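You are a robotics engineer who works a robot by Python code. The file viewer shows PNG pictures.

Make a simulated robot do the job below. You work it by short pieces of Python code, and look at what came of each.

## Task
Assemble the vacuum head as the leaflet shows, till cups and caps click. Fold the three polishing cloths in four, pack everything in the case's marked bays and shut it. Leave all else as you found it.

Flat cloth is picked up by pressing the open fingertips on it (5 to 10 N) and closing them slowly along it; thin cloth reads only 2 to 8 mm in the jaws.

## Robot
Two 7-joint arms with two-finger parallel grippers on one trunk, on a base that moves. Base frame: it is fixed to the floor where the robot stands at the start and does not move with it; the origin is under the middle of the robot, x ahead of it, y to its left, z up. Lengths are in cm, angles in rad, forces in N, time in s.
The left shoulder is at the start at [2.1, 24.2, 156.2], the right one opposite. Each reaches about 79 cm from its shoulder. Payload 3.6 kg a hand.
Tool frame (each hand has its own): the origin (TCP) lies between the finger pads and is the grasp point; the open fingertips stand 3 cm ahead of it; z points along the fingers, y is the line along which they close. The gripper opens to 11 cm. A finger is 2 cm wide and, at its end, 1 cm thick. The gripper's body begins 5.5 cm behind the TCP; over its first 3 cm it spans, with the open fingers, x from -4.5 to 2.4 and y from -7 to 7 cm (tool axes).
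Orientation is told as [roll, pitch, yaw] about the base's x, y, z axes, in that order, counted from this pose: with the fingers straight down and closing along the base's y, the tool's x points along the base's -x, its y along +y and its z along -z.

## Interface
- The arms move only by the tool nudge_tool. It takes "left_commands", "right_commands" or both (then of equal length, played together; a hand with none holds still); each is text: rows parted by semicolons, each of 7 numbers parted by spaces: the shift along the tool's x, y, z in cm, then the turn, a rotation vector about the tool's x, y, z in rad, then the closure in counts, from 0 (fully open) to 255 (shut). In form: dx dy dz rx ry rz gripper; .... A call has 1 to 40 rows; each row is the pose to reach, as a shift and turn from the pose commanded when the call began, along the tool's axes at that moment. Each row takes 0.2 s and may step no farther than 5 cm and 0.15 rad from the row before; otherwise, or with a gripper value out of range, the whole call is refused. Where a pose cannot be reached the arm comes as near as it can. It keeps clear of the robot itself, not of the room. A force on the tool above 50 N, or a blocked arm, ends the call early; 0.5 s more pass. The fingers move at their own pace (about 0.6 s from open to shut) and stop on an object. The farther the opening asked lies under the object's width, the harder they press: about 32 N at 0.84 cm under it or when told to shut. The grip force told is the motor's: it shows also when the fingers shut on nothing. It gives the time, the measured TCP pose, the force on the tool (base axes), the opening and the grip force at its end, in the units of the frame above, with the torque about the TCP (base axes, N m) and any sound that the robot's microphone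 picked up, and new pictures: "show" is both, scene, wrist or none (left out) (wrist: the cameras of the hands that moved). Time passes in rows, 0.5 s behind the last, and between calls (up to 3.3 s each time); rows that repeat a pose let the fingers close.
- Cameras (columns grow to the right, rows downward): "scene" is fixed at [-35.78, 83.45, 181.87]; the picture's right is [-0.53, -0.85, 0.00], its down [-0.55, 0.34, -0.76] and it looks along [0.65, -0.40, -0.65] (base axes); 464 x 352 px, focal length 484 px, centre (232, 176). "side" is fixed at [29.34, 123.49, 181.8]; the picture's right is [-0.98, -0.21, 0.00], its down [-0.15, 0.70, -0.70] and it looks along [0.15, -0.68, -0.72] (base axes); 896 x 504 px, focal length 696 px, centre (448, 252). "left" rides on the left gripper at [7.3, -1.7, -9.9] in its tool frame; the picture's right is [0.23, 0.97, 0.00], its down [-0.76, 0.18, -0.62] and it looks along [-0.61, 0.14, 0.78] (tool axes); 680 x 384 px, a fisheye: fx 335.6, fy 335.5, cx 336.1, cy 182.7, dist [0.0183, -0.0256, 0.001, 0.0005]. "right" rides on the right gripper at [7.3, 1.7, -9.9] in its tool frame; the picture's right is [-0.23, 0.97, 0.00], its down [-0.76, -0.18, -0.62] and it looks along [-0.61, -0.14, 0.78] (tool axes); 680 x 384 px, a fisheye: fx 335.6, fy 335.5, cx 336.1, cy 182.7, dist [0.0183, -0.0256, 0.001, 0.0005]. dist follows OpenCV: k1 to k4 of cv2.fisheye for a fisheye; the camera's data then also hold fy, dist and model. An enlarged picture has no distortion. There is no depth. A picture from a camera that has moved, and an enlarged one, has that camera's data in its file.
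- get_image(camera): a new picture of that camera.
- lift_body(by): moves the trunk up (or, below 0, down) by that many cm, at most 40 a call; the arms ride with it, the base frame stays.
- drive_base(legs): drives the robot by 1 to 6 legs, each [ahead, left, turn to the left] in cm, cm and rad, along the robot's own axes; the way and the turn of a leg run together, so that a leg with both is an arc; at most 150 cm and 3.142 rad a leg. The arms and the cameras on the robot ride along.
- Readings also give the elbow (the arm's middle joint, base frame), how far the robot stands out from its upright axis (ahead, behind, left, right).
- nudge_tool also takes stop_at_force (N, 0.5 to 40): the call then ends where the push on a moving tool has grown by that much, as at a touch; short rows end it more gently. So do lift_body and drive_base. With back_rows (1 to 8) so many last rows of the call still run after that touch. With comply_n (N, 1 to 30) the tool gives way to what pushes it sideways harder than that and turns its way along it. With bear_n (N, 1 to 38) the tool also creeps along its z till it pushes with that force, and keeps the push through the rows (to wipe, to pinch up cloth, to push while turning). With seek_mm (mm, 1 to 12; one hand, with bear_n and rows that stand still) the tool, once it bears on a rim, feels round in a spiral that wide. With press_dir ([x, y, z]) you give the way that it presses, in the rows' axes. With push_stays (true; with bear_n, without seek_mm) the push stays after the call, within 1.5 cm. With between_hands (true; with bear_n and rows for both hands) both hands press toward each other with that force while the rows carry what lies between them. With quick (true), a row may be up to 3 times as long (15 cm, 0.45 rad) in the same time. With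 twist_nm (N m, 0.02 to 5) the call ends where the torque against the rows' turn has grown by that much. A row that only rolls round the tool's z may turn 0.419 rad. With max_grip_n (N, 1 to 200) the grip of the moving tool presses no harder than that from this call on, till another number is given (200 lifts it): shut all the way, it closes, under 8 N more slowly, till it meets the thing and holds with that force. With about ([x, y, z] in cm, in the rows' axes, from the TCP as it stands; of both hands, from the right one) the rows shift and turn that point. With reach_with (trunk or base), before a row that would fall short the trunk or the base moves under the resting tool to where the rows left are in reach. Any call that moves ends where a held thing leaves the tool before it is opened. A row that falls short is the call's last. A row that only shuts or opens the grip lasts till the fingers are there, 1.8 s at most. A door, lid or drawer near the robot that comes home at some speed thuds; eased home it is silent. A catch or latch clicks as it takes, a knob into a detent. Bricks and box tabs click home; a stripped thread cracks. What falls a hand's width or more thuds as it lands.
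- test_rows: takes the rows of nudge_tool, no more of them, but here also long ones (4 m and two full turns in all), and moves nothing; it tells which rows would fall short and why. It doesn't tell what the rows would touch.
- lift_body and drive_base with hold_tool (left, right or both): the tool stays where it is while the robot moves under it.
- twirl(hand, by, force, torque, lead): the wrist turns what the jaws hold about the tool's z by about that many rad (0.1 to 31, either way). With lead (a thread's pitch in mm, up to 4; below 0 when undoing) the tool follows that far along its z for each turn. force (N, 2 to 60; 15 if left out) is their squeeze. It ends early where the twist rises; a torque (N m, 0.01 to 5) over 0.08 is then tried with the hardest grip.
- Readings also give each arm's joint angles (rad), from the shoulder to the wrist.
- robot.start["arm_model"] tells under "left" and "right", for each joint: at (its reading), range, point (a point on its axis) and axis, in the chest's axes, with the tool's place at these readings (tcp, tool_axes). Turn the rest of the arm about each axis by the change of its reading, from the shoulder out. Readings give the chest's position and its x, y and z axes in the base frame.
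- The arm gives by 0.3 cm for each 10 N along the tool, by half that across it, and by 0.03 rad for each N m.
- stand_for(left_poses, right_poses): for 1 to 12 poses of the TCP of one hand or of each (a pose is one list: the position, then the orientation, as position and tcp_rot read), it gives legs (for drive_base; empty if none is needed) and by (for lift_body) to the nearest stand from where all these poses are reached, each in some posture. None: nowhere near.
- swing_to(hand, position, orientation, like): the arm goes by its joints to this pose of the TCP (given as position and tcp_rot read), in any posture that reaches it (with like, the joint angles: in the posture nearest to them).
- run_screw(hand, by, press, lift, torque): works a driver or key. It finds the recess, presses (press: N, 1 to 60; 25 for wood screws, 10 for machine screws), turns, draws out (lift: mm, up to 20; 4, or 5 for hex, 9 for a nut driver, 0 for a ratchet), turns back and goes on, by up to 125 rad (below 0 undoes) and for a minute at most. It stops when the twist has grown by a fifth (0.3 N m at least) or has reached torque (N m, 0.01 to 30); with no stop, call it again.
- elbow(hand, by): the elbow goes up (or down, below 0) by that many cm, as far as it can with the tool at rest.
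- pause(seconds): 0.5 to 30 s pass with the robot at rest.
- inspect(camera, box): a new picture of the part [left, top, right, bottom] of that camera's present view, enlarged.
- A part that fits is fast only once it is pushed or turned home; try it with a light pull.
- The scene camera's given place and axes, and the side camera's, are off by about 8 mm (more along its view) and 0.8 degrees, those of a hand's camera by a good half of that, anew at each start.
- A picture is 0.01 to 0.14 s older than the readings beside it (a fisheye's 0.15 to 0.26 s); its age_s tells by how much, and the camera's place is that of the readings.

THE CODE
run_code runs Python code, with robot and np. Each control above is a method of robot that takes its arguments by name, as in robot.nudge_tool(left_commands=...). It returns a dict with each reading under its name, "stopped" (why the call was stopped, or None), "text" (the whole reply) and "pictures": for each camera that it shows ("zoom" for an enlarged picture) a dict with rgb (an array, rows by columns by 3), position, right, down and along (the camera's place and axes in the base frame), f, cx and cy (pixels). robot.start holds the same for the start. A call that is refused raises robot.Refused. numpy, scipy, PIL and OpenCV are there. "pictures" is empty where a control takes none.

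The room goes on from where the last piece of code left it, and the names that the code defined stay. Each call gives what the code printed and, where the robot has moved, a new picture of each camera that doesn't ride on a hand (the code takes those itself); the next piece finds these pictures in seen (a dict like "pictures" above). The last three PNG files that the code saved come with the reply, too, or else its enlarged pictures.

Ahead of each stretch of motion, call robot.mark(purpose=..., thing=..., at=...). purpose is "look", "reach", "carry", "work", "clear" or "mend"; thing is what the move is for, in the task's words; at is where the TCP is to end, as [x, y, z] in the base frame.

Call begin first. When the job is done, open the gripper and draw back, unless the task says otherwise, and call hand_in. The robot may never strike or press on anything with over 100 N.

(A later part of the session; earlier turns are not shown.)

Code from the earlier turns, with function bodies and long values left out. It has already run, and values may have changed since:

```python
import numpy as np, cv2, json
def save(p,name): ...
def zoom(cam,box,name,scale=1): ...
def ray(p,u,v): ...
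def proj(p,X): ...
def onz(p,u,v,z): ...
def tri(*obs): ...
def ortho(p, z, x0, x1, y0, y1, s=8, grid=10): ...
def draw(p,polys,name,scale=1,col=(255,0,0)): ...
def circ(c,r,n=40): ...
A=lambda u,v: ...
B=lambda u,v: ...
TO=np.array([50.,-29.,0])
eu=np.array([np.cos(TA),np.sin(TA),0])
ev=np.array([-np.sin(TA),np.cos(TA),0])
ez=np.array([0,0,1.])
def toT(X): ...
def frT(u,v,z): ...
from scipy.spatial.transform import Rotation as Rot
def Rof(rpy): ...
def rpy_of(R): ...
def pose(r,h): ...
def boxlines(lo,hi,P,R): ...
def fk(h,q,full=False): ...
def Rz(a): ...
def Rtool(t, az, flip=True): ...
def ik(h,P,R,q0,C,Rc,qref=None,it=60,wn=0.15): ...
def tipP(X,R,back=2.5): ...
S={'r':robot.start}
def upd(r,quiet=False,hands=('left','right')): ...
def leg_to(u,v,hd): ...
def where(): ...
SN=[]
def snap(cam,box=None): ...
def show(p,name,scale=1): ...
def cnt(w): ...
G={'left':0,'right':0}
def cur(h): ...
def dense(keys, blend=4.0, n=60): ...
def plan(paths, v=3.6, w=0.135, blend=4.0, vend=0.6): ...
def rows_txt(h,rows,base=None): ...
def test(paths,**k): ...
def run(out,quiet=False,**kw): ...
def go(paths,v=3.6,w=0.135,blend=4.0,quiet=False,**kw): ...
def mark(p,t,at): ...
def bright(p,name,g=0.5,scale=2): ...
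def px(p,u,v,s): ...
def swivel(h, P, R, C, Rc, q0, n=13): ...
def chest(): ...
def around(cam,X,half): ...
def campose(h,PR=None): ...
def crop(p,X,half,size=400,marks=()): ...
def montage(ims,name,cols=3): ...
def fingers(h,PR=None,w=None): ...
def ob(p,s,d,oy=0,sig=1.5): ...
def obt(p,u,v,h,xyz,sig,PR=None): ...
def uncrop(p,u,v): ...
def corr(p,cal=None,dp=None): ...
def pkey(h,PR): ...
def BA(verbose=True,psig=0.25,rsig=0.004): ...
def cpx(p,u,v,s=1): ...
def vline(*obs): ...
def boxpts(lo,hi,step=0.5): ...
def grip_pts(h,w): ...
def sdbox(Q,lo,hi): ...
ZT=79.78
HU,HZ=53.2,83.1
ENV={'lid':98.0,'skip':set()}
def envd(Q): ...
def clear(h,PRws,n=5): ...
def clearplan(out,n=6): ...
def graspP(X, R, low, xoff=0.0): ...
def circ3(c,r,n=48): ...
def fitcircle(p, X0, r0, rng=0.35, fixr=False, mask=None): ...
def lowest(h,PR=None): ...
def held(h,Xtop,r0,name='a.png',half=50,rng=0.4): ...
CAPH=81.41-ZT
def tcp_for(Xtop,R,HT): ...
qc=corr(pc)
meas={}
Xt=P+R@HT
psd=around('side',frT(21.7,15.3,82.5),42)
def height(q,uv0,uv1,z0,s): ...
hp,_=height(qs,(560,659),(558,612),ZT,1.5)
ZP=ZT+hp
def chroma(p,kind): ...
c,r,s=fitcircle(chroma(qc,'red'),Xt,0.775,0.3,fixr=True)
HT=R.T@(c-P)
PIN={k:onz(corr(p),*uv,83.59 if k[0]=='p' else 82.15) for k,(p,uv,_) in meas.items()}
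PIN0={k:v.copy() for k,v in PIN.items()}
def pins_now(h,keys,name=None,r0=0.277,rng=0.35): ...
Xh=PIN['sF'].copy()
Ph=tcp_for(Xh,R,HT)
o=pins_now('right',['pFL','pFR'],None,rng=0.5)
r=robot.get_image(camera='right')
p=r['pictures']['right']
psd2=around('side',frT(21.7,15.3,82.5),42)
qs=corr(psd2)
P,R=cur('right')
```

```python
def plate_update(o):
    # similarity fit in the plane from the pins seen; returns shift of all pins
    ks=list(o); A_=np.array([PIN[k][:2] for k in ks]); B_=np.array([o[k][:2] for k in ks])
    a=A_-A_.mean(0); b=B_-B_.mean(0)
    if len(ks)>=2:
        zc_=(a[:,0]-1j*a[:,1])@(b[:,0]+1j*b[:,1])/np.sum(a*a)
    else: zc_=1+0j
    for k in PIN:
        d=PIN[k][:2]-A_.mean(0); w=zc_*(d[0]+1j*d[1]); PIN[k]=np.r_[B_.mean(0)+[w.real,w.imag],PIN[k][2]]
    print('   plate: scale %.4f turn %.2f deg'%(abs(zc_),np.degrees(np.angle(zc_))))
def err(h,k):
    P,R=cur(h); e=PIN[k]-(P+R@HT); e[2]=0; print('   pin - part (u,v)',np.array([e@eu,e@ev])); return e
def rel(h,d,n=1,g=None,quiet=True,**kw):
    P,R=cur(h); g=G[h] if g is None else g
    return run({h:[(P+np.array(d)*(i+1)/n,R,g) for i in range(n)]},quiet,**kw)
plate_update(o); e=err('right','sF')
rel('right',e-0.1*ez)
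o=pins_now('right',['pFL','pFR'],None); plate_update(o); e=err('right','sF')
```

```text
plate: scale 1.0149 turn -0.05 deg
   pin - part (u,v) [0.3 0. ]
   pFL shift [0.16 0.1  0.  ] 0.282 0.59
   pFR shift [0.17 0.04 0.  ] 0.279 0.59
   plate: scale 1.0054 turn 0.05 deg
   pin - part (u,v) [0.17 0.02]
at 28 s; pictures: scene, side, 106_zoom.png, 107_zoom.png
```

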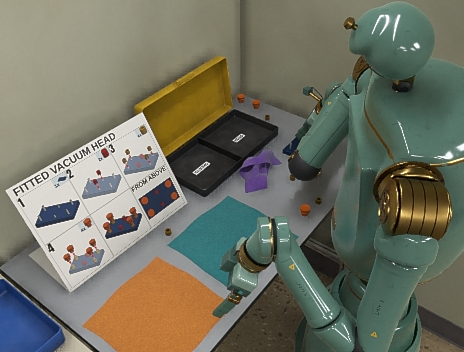

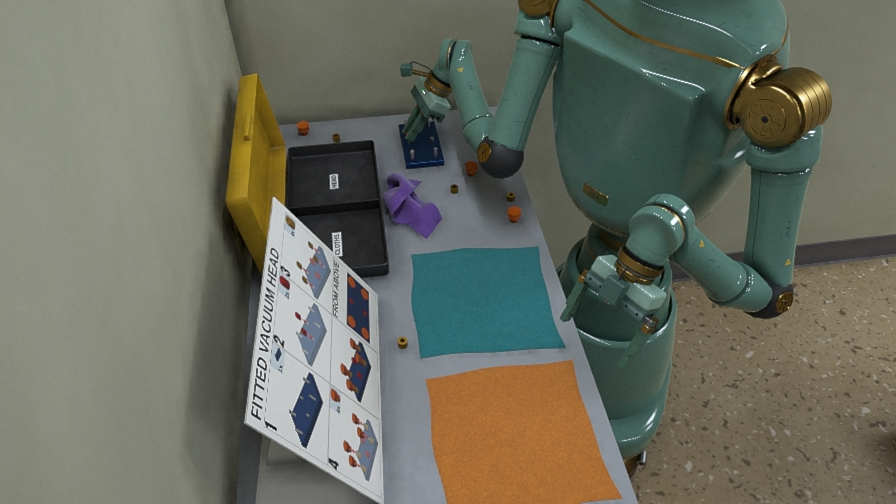

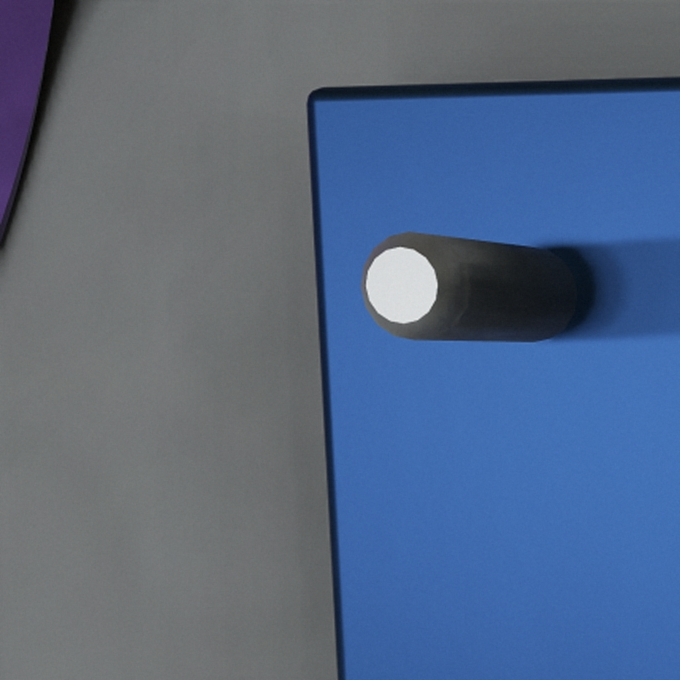

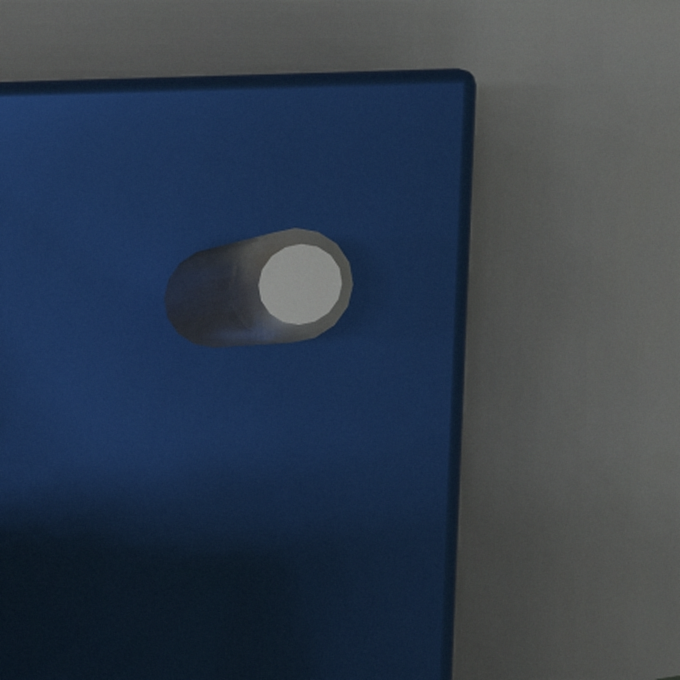

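```python
upd(S['r'],hands=('right',))
psd3=around('side',frT(21.7,15.3,82.5),42)
def shift(pa,pb,box):
    a=cv2.cvtColor(pa['rgb'],cv2.COLOR_RGB2GRAY).astype(np.float32)[box[1]:box[3],box[0]:box[2]]; b=cv2.cvtColor(pb['rgb'],cv2.COLOR_RGB2GRAY).astype(np.float32)[box[1]:box[3],box[0]:box[2]]
    W=np.eye(2,3,dtype=np.float32)
    try: _,W=cv2.findTransformECC(a,b,W,cv2.MOTION_TRANSLATION,(3,100,1e-5),None,5)
    except Exception as ex: return None
    return W[:,2]
print('plate px',shift(psd,psd2,(350,300,620,450)),shift(psd2,psd3,(350,300,620,450)),'gripper px',shift(psd2,psd3,(470,20,640,130)), 'px/cm',psd3['f']/np.linalg.norm(psd3['position']-PIN['sF']))
montage([crop(corr(p),PIN['sF']+0.5*ez,60,600)[0] for p in (psd2,psd3)],'a.png',2)
```

```text
t 27.6 stopped: None
  right T [23.31 14.78 85.82] rot [ 0.01  0.57 -2.59] F [-0.2, 0.0, -0.4] w 1.46 gf 31.5 elbow [ 8.67 40.95 95.41] q [ 0.68 -0.25  1.81  2.31  2.34  2.37 -2.35]
  >> right joints allow a turn about the tool's z of: [6.283, -0.175]
plate px [-0.04  0.01] [-0.01  0.01] gripper px [-5.79  4.1 ] px/cm 24.875676097025455
at 28 s; pictures: a.png
```

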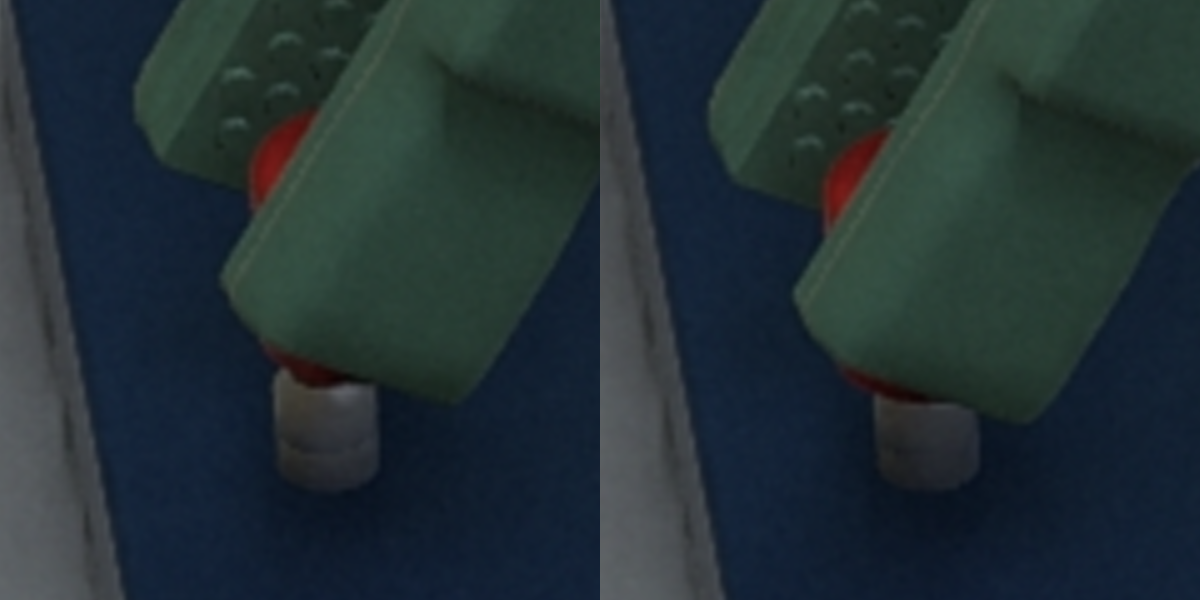

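```python
_snap0=snap
def snap(cam,box=None):
    p=_snap0(cam,box)
    if cam in('left','right'):
        c=campose(cam)
        for k in('position','right','down','along'): p[k]=c[k]
    return p
def held(h,r0,kind='red',name=None,rng=0.3,fixr=True):
    P,R=cur(h); Xt=P+R@HT; p=around(h,Xt,55); q=corr(p); c,r,s=fitcircle(chroma(q,kind) if kind else q,Xt,r0,rng,fixr=fixr)
    print('   part in tool',np.round(R.T@(c-P),3).tolist(),'r',round(r,3),'score',round(s,2))
    if name: draw(q,[circ(c,r)],name,1.0,(0,255,255))
    return R.T@(c-P)
HT=held('right',0.775,name='a.png')
o=pins_now('right',['pFL','pFR'],'b.png'); plate_update(o); e=err('right','sF')
```

```text
part in tool [-0.035, 0.116, 2.076] r 0.775 score 0.4
   pFL shift [ 0.01 -0.1   0.  ] 0.28 0.59
   pFR shift [ 0.01 -0.08  0.  ] 0.279 0.59
   plate: scale 0.9985 turn -0.02 deg
   pin - part (u,v) [0.21 0.03]
at 28 s; pictures: a.png, b.png
```

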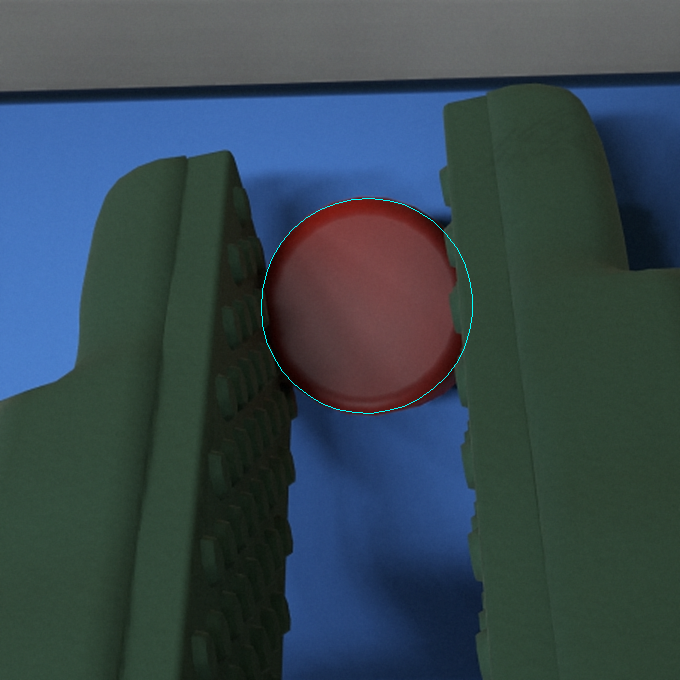

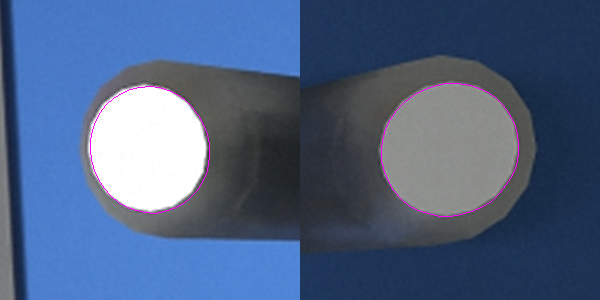

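```python
P,R=cur('right'); Xt=P+R@HT
pw=around('right',Xt,165); qw=corr(pw); print(pw['f'],pw['cx'],pw['cy'])
res={}
for k in ('pFL','pFR'):
    c,r,s=fitcircle(qw,PIN[k],0.277,0.35); res[k]=c; print(k,toT(c),toT(PIN[k]),r,s)
c,r,s=fitcircle(chroma(qw,'red'),Xt,0.775,0.3,fixr=True); print('cap',toT(c),toT(Xt))
draw(qw,[[res['pFL'],res['pFR']],circ(c,r),[c]],'a.png',1.6,(0,255,255))
pfull=snap('right'); qf=corr(pfull)
for k in ('pFL','pFR'):
    c,r,s=fitcircle(qf,PIN[k],0.277,0.35); print('fisheye',k,toT(c),r,s)
c,r,s=fitcircle(chroma(qf,'red'),Xt,0.775,0.3,fixr=True); print('fisheye cap',toT(c))
for p in SN[-6:-1]: print(p['f'],p['cx'],p['cy'],p['rgb'].shape)
```

```text
565.0 335.0 404.3
pFL [24.62 20.8  83.59] [24.64 20.85 83.59] 0.3031803932474324 0.5916079878807068
pFR [24.56  8.84 83.59] [24.6   8.91 83.59] 0.3285245224828709 0.5916079878807068
cap [24.39 14.88 84.06] [24.41 14.85 84.06]
fisheye pFL [24.63 20.77 83.59] 0.3104854189689628 0.5916079878807068
fisheye pFR [24.59  8.82 83.59] 0.3340260677163405 0.5916079878807068
fisheye cap [24.41 14.96 84.06]
4176.0 622.0 936.0 (504, 896, 3)
2005.3 340.3 574.2 (680, 680, 3)
2111.0 1186.3 604.8 (680, 680, 3)
2029.4 -569.5 626.8 (680, 680, 3)
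565.0 335.0 404.3 (680, 680, 3)
at 28 s; pictures: a.png
```

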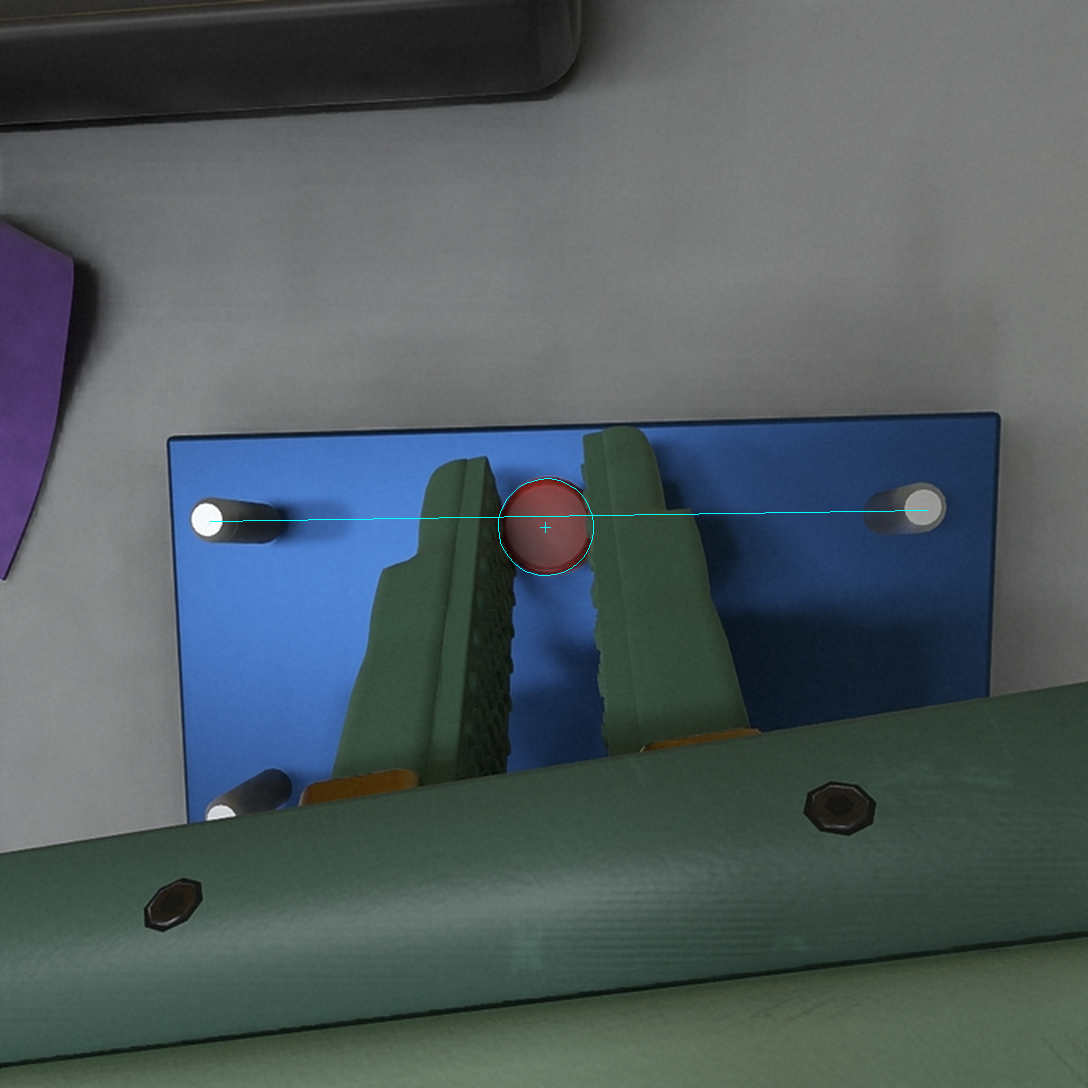

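```python
qs=corr(psd3)
top={'pFL':(611,489),'pNL':(820,468),'sN':(788,375),'pFR':(556,222)}
d=np.array([(np.array(top[k])+.5)/1.5-.5-proj(qs,PIN[k]) for k in top]); print(d)
qs['cx']+=d[:,0].mean(); qs['cy']+=d[:,1].mean()
cc=P+R@HT
L=[circ(cc,0.775),circ(cc-CAPH*ez,0.775),circ(PIN['sF'],0.277),circ(PIN['sF']-0.84*ez,0.4)]
im1=crop(qs,PIN['sF']+0.7*ez,50,700,L)[0]; im2=crop(qs,PIN['sF']+0.7*ez,50,700)[0]
montage([im1,im2],'a.png',2)
```

```text
[[6.42 6.13]
 [6.8  5.19]
 [5.63 4.24]
 [4.4  6.92]]
at 28 s; pictures: a.png
```

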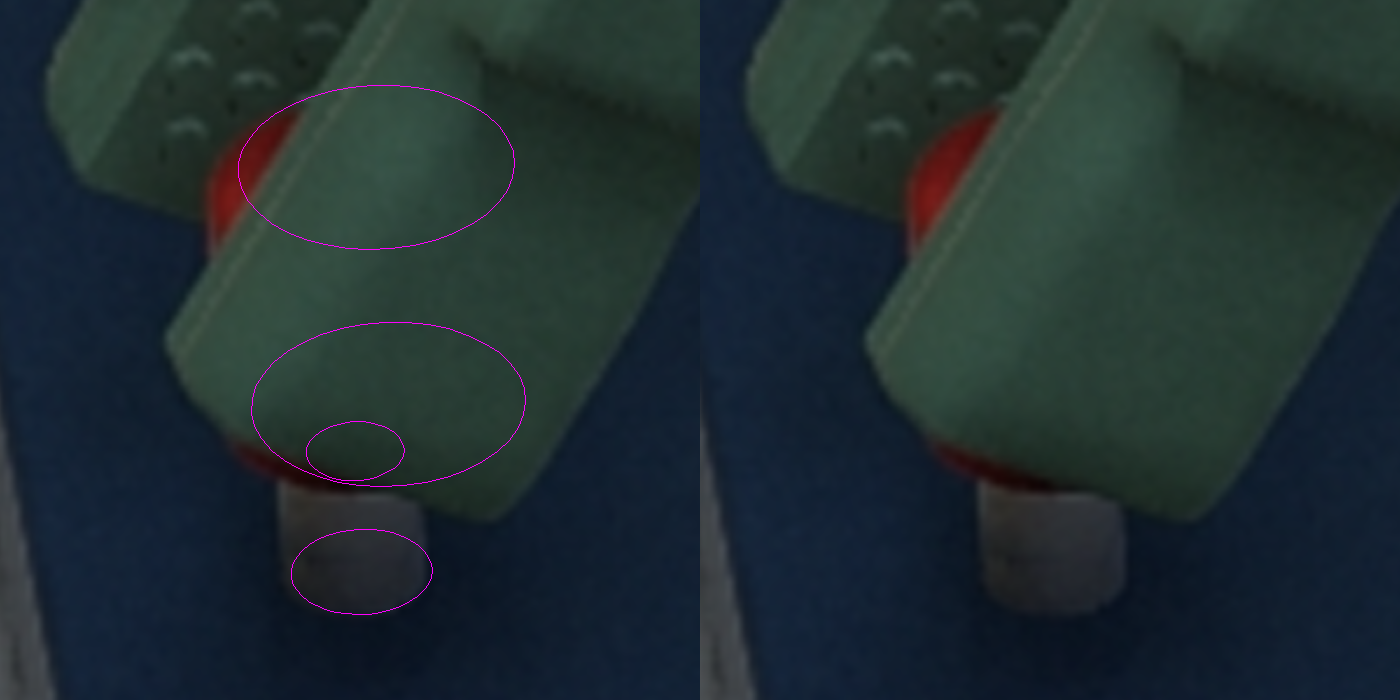

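```python
mark('work','red cap',tcp_for(np.r_[PIN['sF'][:2],ZP+CAPH],R,HT))
P,R=cur('right'); e=0.2*eu+0.02*ev
rows=[(P+e,R,255)]+[(P+e-ez*0.25*k,R,255) for k in range(1,7)]
r=run({'right':rows},stop_at_force=4)
def status(h,Hh):
    P,R=cur(h); print('   part bottom z',round((P+R@HT)[2]-Hh,2),'F',S['r'][h+'_ft_force'])
status('right',CAPH)
o=pins_now('right',['pFL','pFR'],None); plate_update(o); e=err('right','sF')
psd4=around('side',frT(21.7,15.3,82.5),42); print('plate px',shift(psd,psd4,(350,300,620,450)))
crop(corr(psd4),PIN['sF'],60,600)[0].save('a.png')
```

```text
t 28.9 stopped: stopped in row 4 (right hand): the force on the tool changed by as much as was asked; the commanded pose now lies on the row's line, as far along as the tool got
  right T [23.48 14.81 85.58] rot [ 0.01  0.57 -2.59] F [-0.5, 0.1, -0.3] w 1.46 gf 31.9 elbow [ 8.8  41.01 95.5 ] q [ 0.69 -0.25  1.82  2.3   2.35  2.35 -2.34]
  >> right joints allow a turn about the tool's z of: [6.283, -0.349]
  >> stopped in row 4 (right hand): the force on the tool changed by as much as was asked; the commanded pose now lies on the row's line, as far along as the tool got
   part bottom z 82.19 F [-0.5, 0.1, -0.3]
   pFL shift [-0.14  0.01  0.  ] 0.283 0.59
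   pFR shift [-0.15 -0.07  0.  ] 0.281 0.59
   plate: scale 1.0072 turn -0.05 deg
   pin - part (u,v) [-0.11 -0.03]
plate px [-1.16  0.08]
at 29 s; pictures: scene, side, a.png
```

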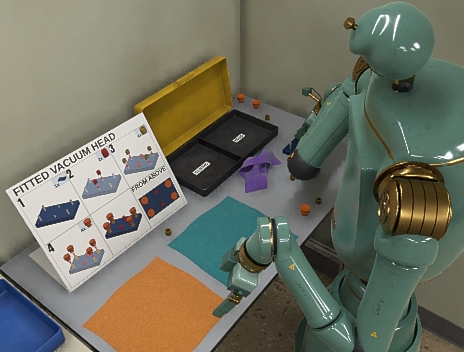

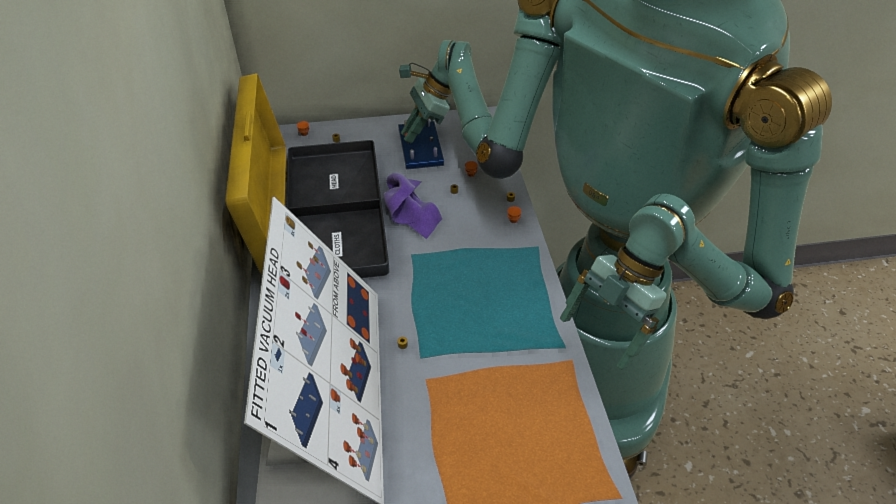

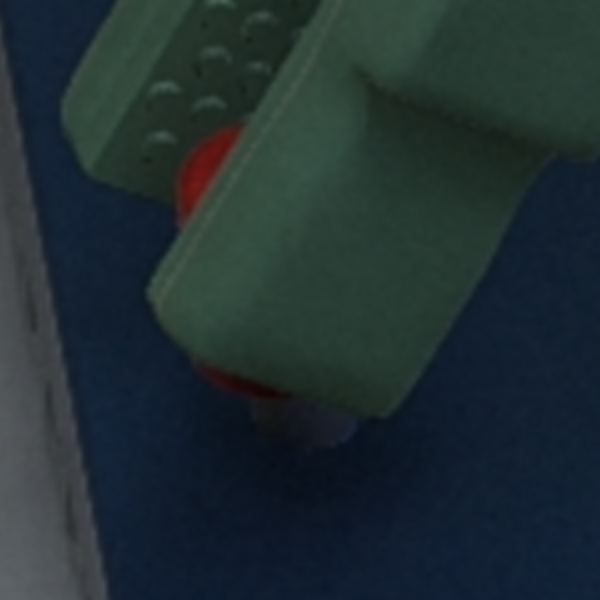

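```python
P,R=cur('right'); e=-0.08*eu-0.02*ev
rows=[(P+e-ez*0.2*k,R,255) for k in range(1,9)]
r=run({'right':rows},stop_at_force=20)
status('right',CAPH)
o=pins_now('right',['pFL','pFR'],None); plate_update(o); e=err('right','sF'); HT2=held('right',0.775)
psd4=around('side',frT(21.7,15.3,82.5),42); print('plate px',shift(psd,psd4,(350,300,620,450)))
crop(corr(psd4),PIN['sF'],60,600)[0].save('a.png')
```

```text
t 31.4 stopped: stopped in row 8 (right hand): the force on the tool changed by as much as was asked; the commanded pose now lies on the row's line, as far along as the tool got
  right T [23.39 14.76 84.77] rot [ 0.01  0.58 -2.59] F [-1.1, -0.4, 3.8] w 1.46 gf 31.9 elbow [ 8.89 41.19 95.6 ] q [ 0.7  -0.26  1.85  2.28  2.4   2.3  -2.34]
  >> right joints allow a turn about the tool's z of: [6.283, -0.175]
  >> heard: snap
  >> stopped in row 8 (right hand): the force on the tool changed by as much as was asked; the commanded pose now lies on the row's line, as far along as the tool got
   part bottom z 81.39 F [-1.1, -0.4, 3.8]
   pFL shift [ 0.05 -0.03  0.  ] 0.282 0.59
   pFR shift [ 0.01 -0.03  0.  ] 0.281 0.59
   plate: scale 1.0002 turn -0.17 deg
   pin - part (u,v) [-0.01  0.  ]
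   part in tool [-0.033, 0.117, 2.078] r 0.775 score 0.38
plate px [-2.32 -0.37]
at 31 s; pictures: scene, side, a.png
```

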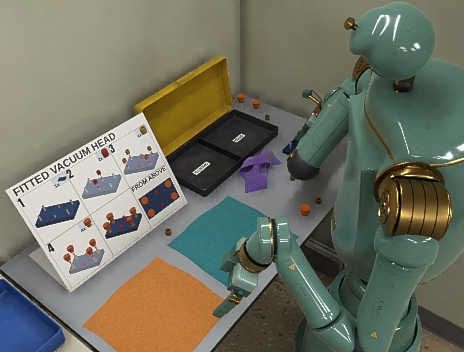

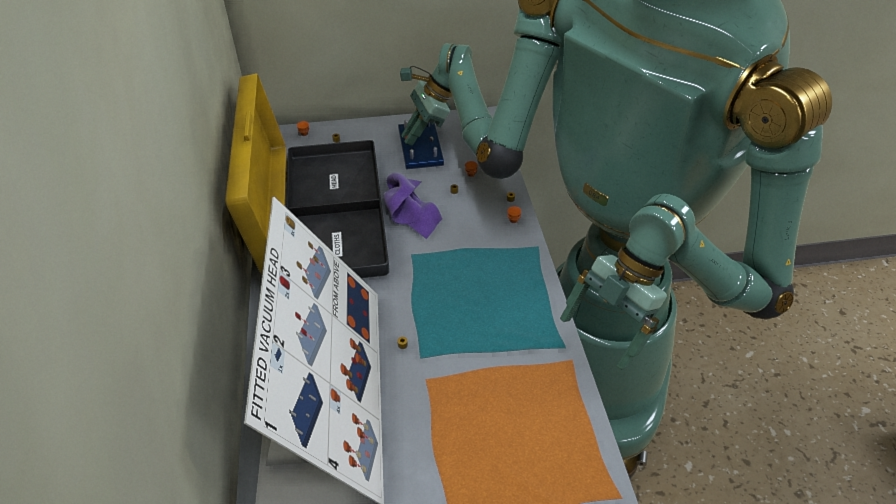

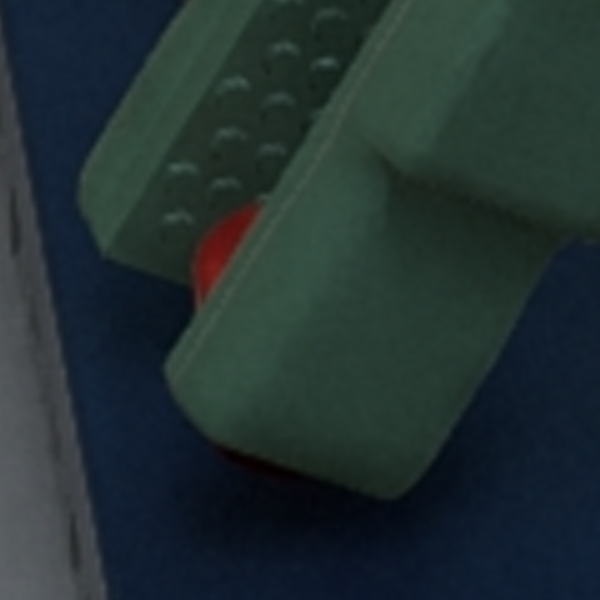

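```python
P,R=cur('right')
r=run({'right':[(P+0.2*ez,R,255),(P+0.4*ez,R,255),(P+0.4*ez,R,255),(P+0.4*ez,R,255)]})
psd5=around('side',frT(21.7,15.3,82.5),42); print('plate px',shift(psd4,psd5,(350,300,620,450)),'far edge',shift(psd4,psd5,(340,300,430,450)),'gripper',shift(psd4,psd5,(470,20,640,130)))
```

```text
t 32.2 stopped: None
  right T [23.46 14.74 84.91] rot [ 0.01  0.58 -2.59] F [-0.5, -0.2, -5.3] w 1.46 gf 32.2 elbow [ 8.84 41.12 95.59] q [ 0.69 -0.26  1.84  2.28  2.38  2.32 -2.33]
  >> right joints allow a turn about the tool's z of: [6.283, -0.175]
plate px [-1.31 -1.  ] far edge [-1.24 -1.84] gripper [-2.2  -2.94]
at 32 s; pictures: scene, side, 127_zoom.png
```

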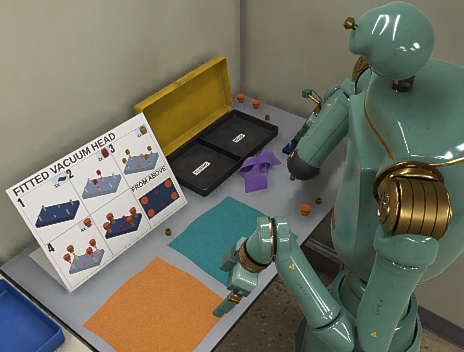

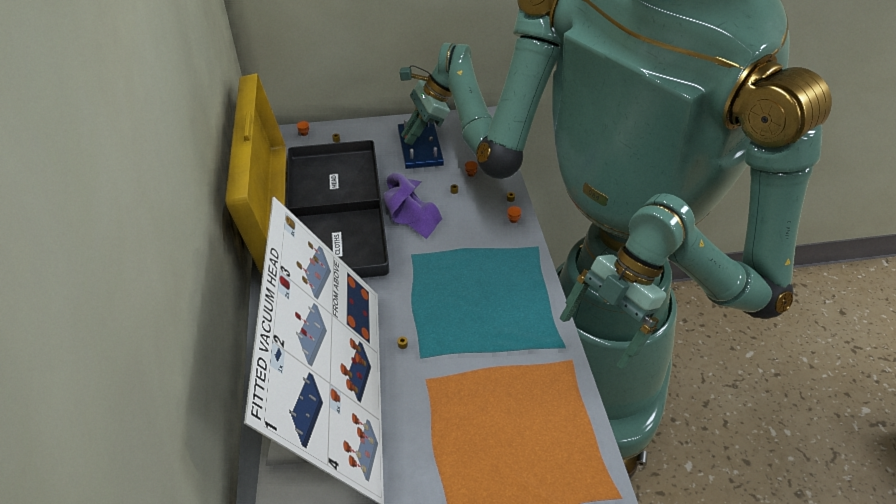

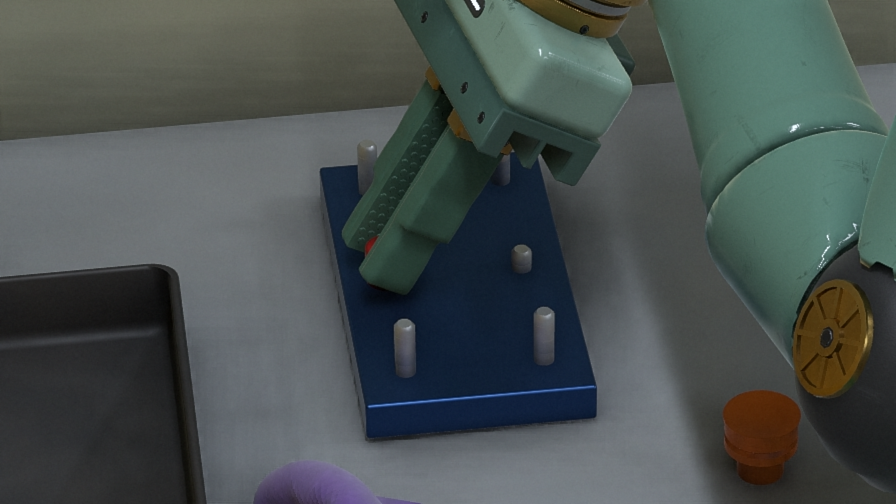

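```python
# true pin layout, from the seated state
d_=(corr(snap('right'))['position'][2]-83.59); sc=(d_-0.08)/d_
W_PIN=np.linalg.norm(PIN['pFL']-PIN['pFR'])*sc; D_PIN=np.linalg.norm((PIN0['pFL']-PIN0['pNL']))*W_PIN/np.linalg.norm(PIN0['pFL']-PIN0['pFR']); print('pin spacing',W_PIN,D_PIN)
def lidvec(al):
    a=np.radians(al); return -np.cos(a)*eu+np.sin(a)*ez, np.sin(a)*eu+np.cos(a)*ez
def lidpt(al,r,n,v):
    rr,nn=lidvec(al); return frT(HU,v,HZ)+r*rr+n*nn
def Rcage(t):
    t=np.radians(t); z=np.sin(t)*eu-np.cos(t)*ez; x=-ev; return np.stack([x,np.cross(z,x),z],1)
P,R=cur('right')
mark('clear','red cap',P+5*ez)
run({'right':[(P-0.15*ez,R,255),(P-0.15*ez,R,cnt(2.6))]},quiet=True)
P,R=cur('right'); Rc_=Rcage(35)
Ppre=frT(51.5,35,111)
paths={'right':[(P+5*ez-1*eu,R),(frT(36,26,103),Rot.from_rotvec(0.5*Rot.from_matrix(Rc_@R.T).as_rotvec()).as_matrix()@R),(Ppre,Rc_)]}
out=plan(paths); clearplan(out); test(paths)
mark('reach',"case's lid",frT(55,35,106))
run(out)
pt=snap('right'); show(pt,'a.png',1.5)
psl=around('side',frT(57,35,104),42); show(psl,'b.png',1.5)
```

```text
pin spacing 11.965704805849347 5.39091307855503
  clearance: [('finger', 'pFR', 2.4), ('finger', 'plate', 2.43), ('finger', 'pFL', 3.26), ('finger', 'table', 3.95), ('finger', 'pNR', 4.49), ('finger', 'pNL', 4.52)]
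16 rows: every row is in reach
t 36.6 stopped: None
  right T [ 51.55  34.95 110.99] rot [-0.61 -0.    1.94] F [-0.4, -0.1, -0.5] w 2.55 gf 0.2 elbow [ 20.43  45.49 108.9 ] q [ 1.19 -0.16  0.74  1.71  1.67  2.19  0.36]
  >> right joints allow a turn about the tool's z of: [2.618, -4.363]
at 37 s; pictures: scene, side, a.png, b.png
```

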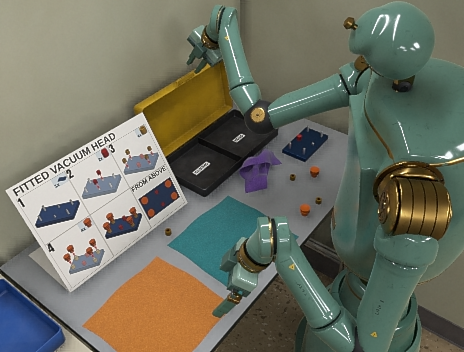

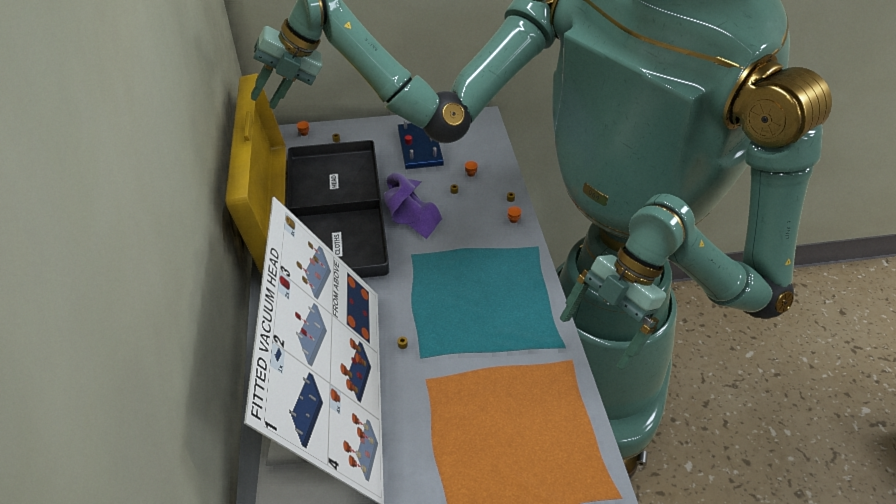

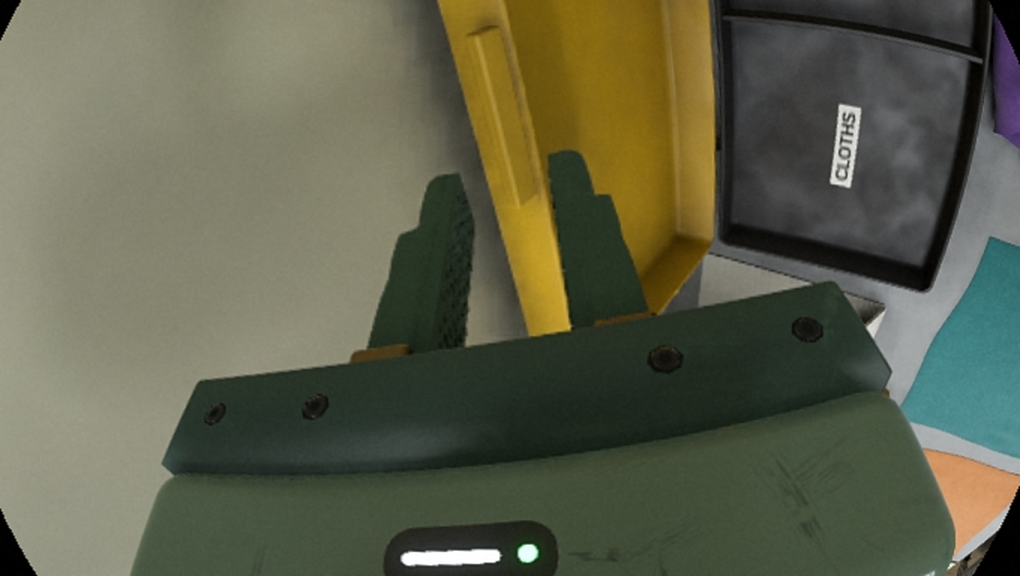

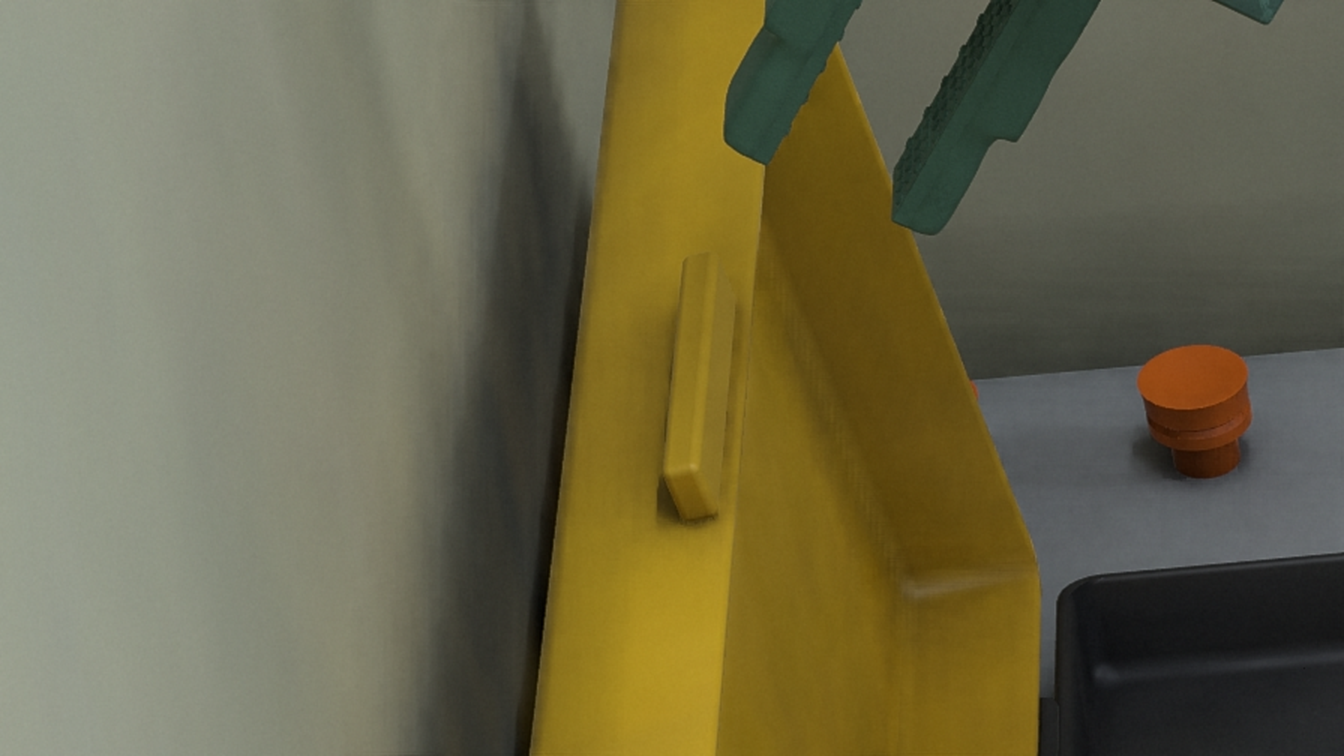

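```python
def onv(q,u,v,vv):
    o,d=ray(q,u,v); return o+d*((vv-(o-TO)@ev)/(d@ev))
P,R=cur('right'); w=S['r']['right_grip_width']
for nm,uv,xyz in (('far tip',(766,163),(-1,-w/2-.05,3)),('near tip',(893,220),(-1,w/2+.05,3))):
    Xt=P+R@np.array(xyz); print(nm,toT(Xt),toT(onv(*cpx(psl,*uv,1.5),toT(Xt)[1])))
for nm,uv,vv in (('tab top back',(663,472),39),('tab top front',(699,469),39),('tab base back',(681,521),39),('tab base front',(718,515),39),('R top back',(684,258),31),('R top front',(718,253),31),('lid bottom right',(1037,565),15.2),('case rim back right',(1060,600),15.5)):
    print(nm,toT(onv(*cpx(psl,*uv,1.5),vv)))
ph=around('right',frT(57,35,104),110); qh=corr(ph)
def lidlines(al):
    L=[]
    for lo,hi in (([0.3,14.8,0],[20.2,55.8,3.9]),([20.2,31,0.3],[21.6,39,1.1])):
        c=np.array([lidpt(al,r,n,v) for r in (lo[0],hi[0]) for v in (lo[1],hi[1]) for n in (lo[2],hi[2])])
        L+=[np.linspace(c[a],c[b],8) for a in range(8) for b in range(a+1,8) if bin(a^b).count('1')==1]
    return L
draw(qh,lidlines(98),'a.png',1.4,(0,255,255))
pside=snap('side',[200,60,420,290]); draw(corr(pside),lidlines(98),'b.png',1.5,(0,255,255))
```

```text
far tip [ 54.35  35.96 109.29] [ 54.26  35.96 109.52]
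near tip [ 52.18  35.96 107.77] [ 52.    35.96 107.9 ]
tab top back [ 57.26  39.   104.35]
tab top front [ 56.54  39.   104.34]
tab base back [ 57.16  39.   103.09]
tab base front [ 56.39  39.   103.15]
R top back [ 57.21  31.   104.21]
R top front [ 56.48  31.   104.26]
lid bottom right [53.17 15.2  83.82]
case rim back right [52.74 15.5  82.88]
at 37 s; pictures: a.png, b.png
```

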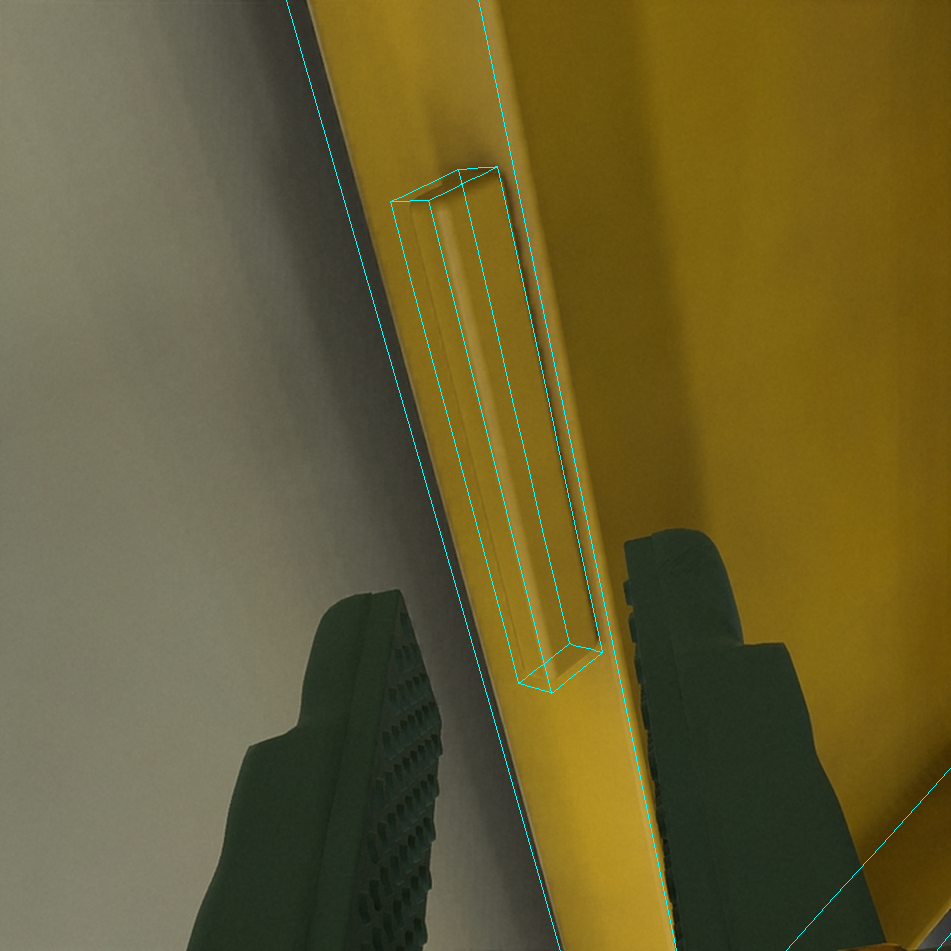

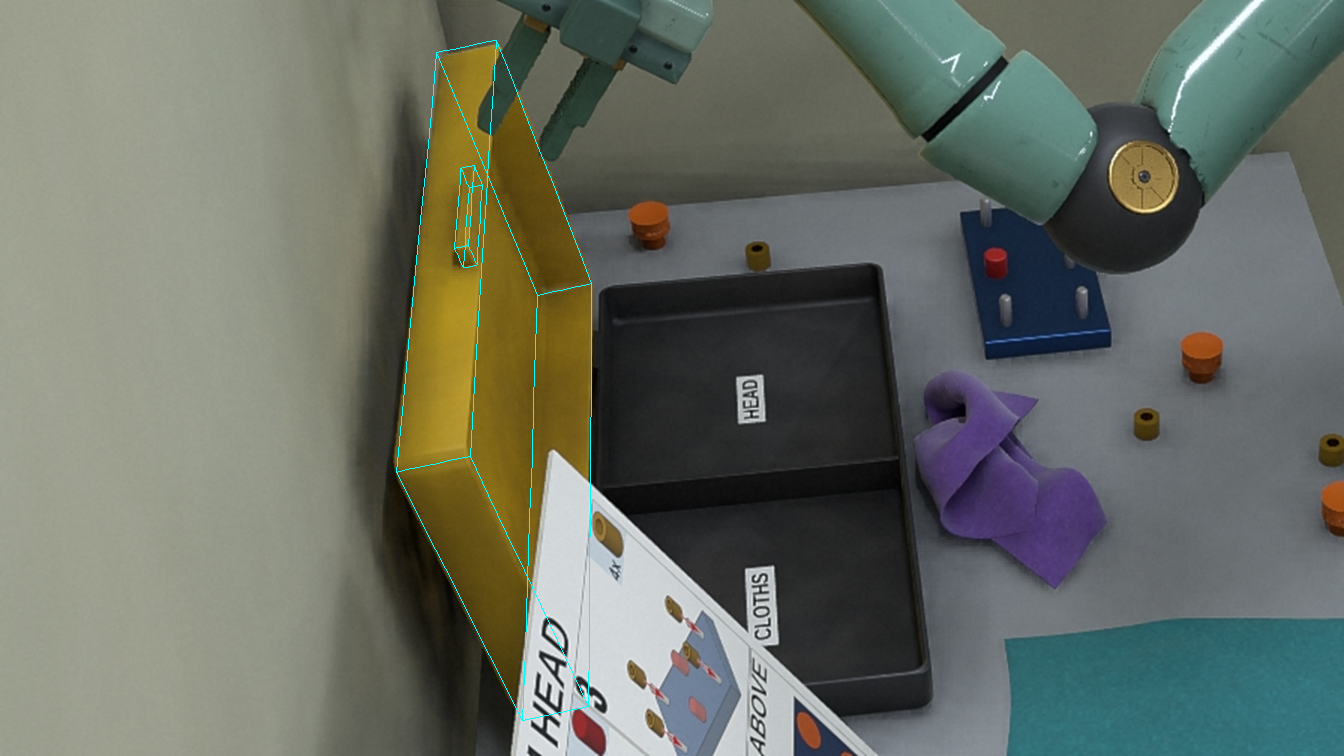

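```python
def cage_narrow(al,t,w=2.6,gap=0.3,rf=20.42):
    rho=np.radians(t-(90-al)); R=Rcage(t)
    nf=1.15+(21.4-rf)*np.tan(rho)+gap/np.cos(rho)
    return lidpt(al,rf,nf,35)-3*R[:,2]+w/2*R[:,1],R
Pc,Rc_=cage_narrow(98,35); print(toT(Pc)); clear('right',[(Pc,Rc_,2.6)])
for al in (85,70,60):
    ENV['lid']=al; clear('right',[(*cage_narrow(al,35),2.6)],3)
ENV['lid']=98
mark('reach',"case's lid",Pc)
r=go({'right':[(Pc-2.5*Rc_[:,2],Rc_),(Pc,Rc_)]},v=2.0,blend=1.0,stop_at_force=5)
psl=around('side',frT(57,35,104),42); show(psl,'a.png',1.0)
```

```text
[ 55.71  35.   104.69]
  clearance: [('finger', 'lid', -0.57), ('finger', 'tab', 0.41), ('finger', 'wallB', 2.69), ('body', 'wallB', 4.94), ('body', 'tab', 6.38)]
  clearance: [('finger', 'lid', 0.19), ('finger', 'tab', 0.4), ('body', 'tab', 6.86)]
  clearance: [('finger', 'lid', 0.22), ('finger', 'tab', 0.4), ('body', 'tab', 7.28)]
  clearance: [('finger', 'lid', 0.22), ('finger', 'tab', 0.37), ('body', 'tab', 7.52)]
t 40.1 stopped: None
  right T [ 55.71  34.96 104.62] rot [-0.61 -0.    1.95] F [-0.3, 0.0, -0.2] w 2.55 gf 0.1 elbow [ 20.61  43.26 106.59] q [ 1.11 -0.09  0.78  1.52  1.94  1.9   0.61]
  >> right joints allow a turn about the tool's z of: [2.443, -4.363]
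at 40 s; pictures: scene, side, a.png
```

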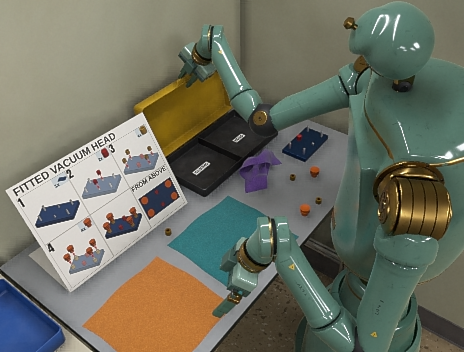

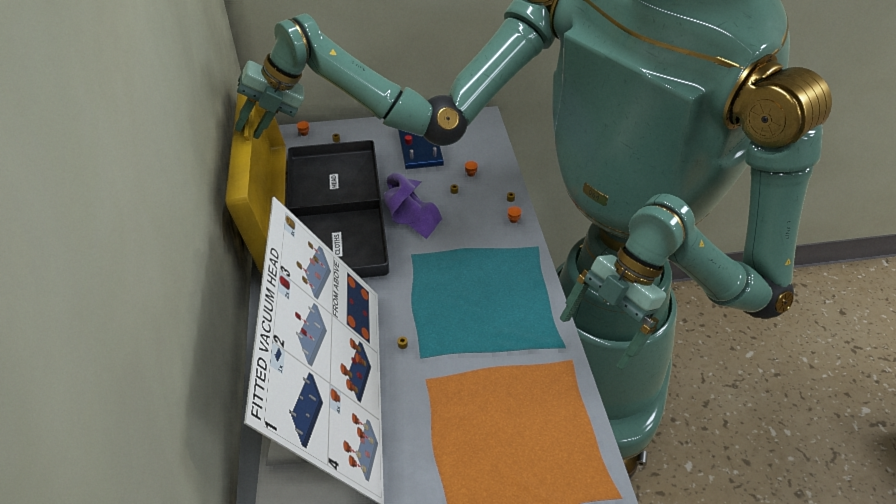

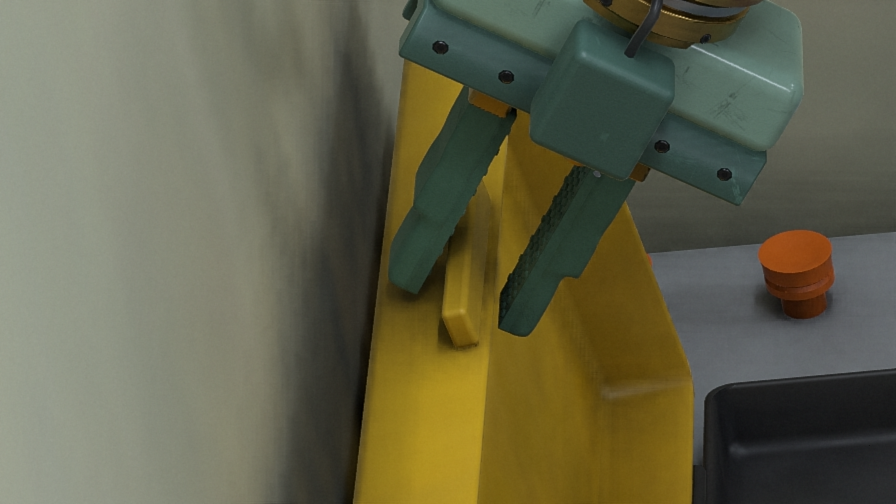

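```python
als=[96,92,87,82,77,72,67,63,60.5]
rows=[(*cage_narrow(a,35),G['right']) for a in als]; rows+=[rows[-1]]*2
mark('work',"case's lid",rows[-1][0])
r=run({'right':rows},stop_at_force=8)
P,R=cur('right')
psl=around('side',P+2*R[:,2],42); show(psl,'a.png',1.0)
ph=around('right',P+2*R[:,2],90); show(ph,'b.png',1.0)
```

```text
t 46.4 stopped: None
  right T [ 41.74  34.98 103.28] rot [-0.61  0.01  1.94] F [-0.7, -0.3, -0.8] w 2.55 gf 0.3 elbow [11.97 43.62 98.61] q [ 0.75 -0.24  0.59  2.15  1.74  2.36  0.33]
  >> right joints allow a turn about the tool's z of: [2.618, -4.538]
at 46 s; pictures: scene, side, a.png, b.png
```

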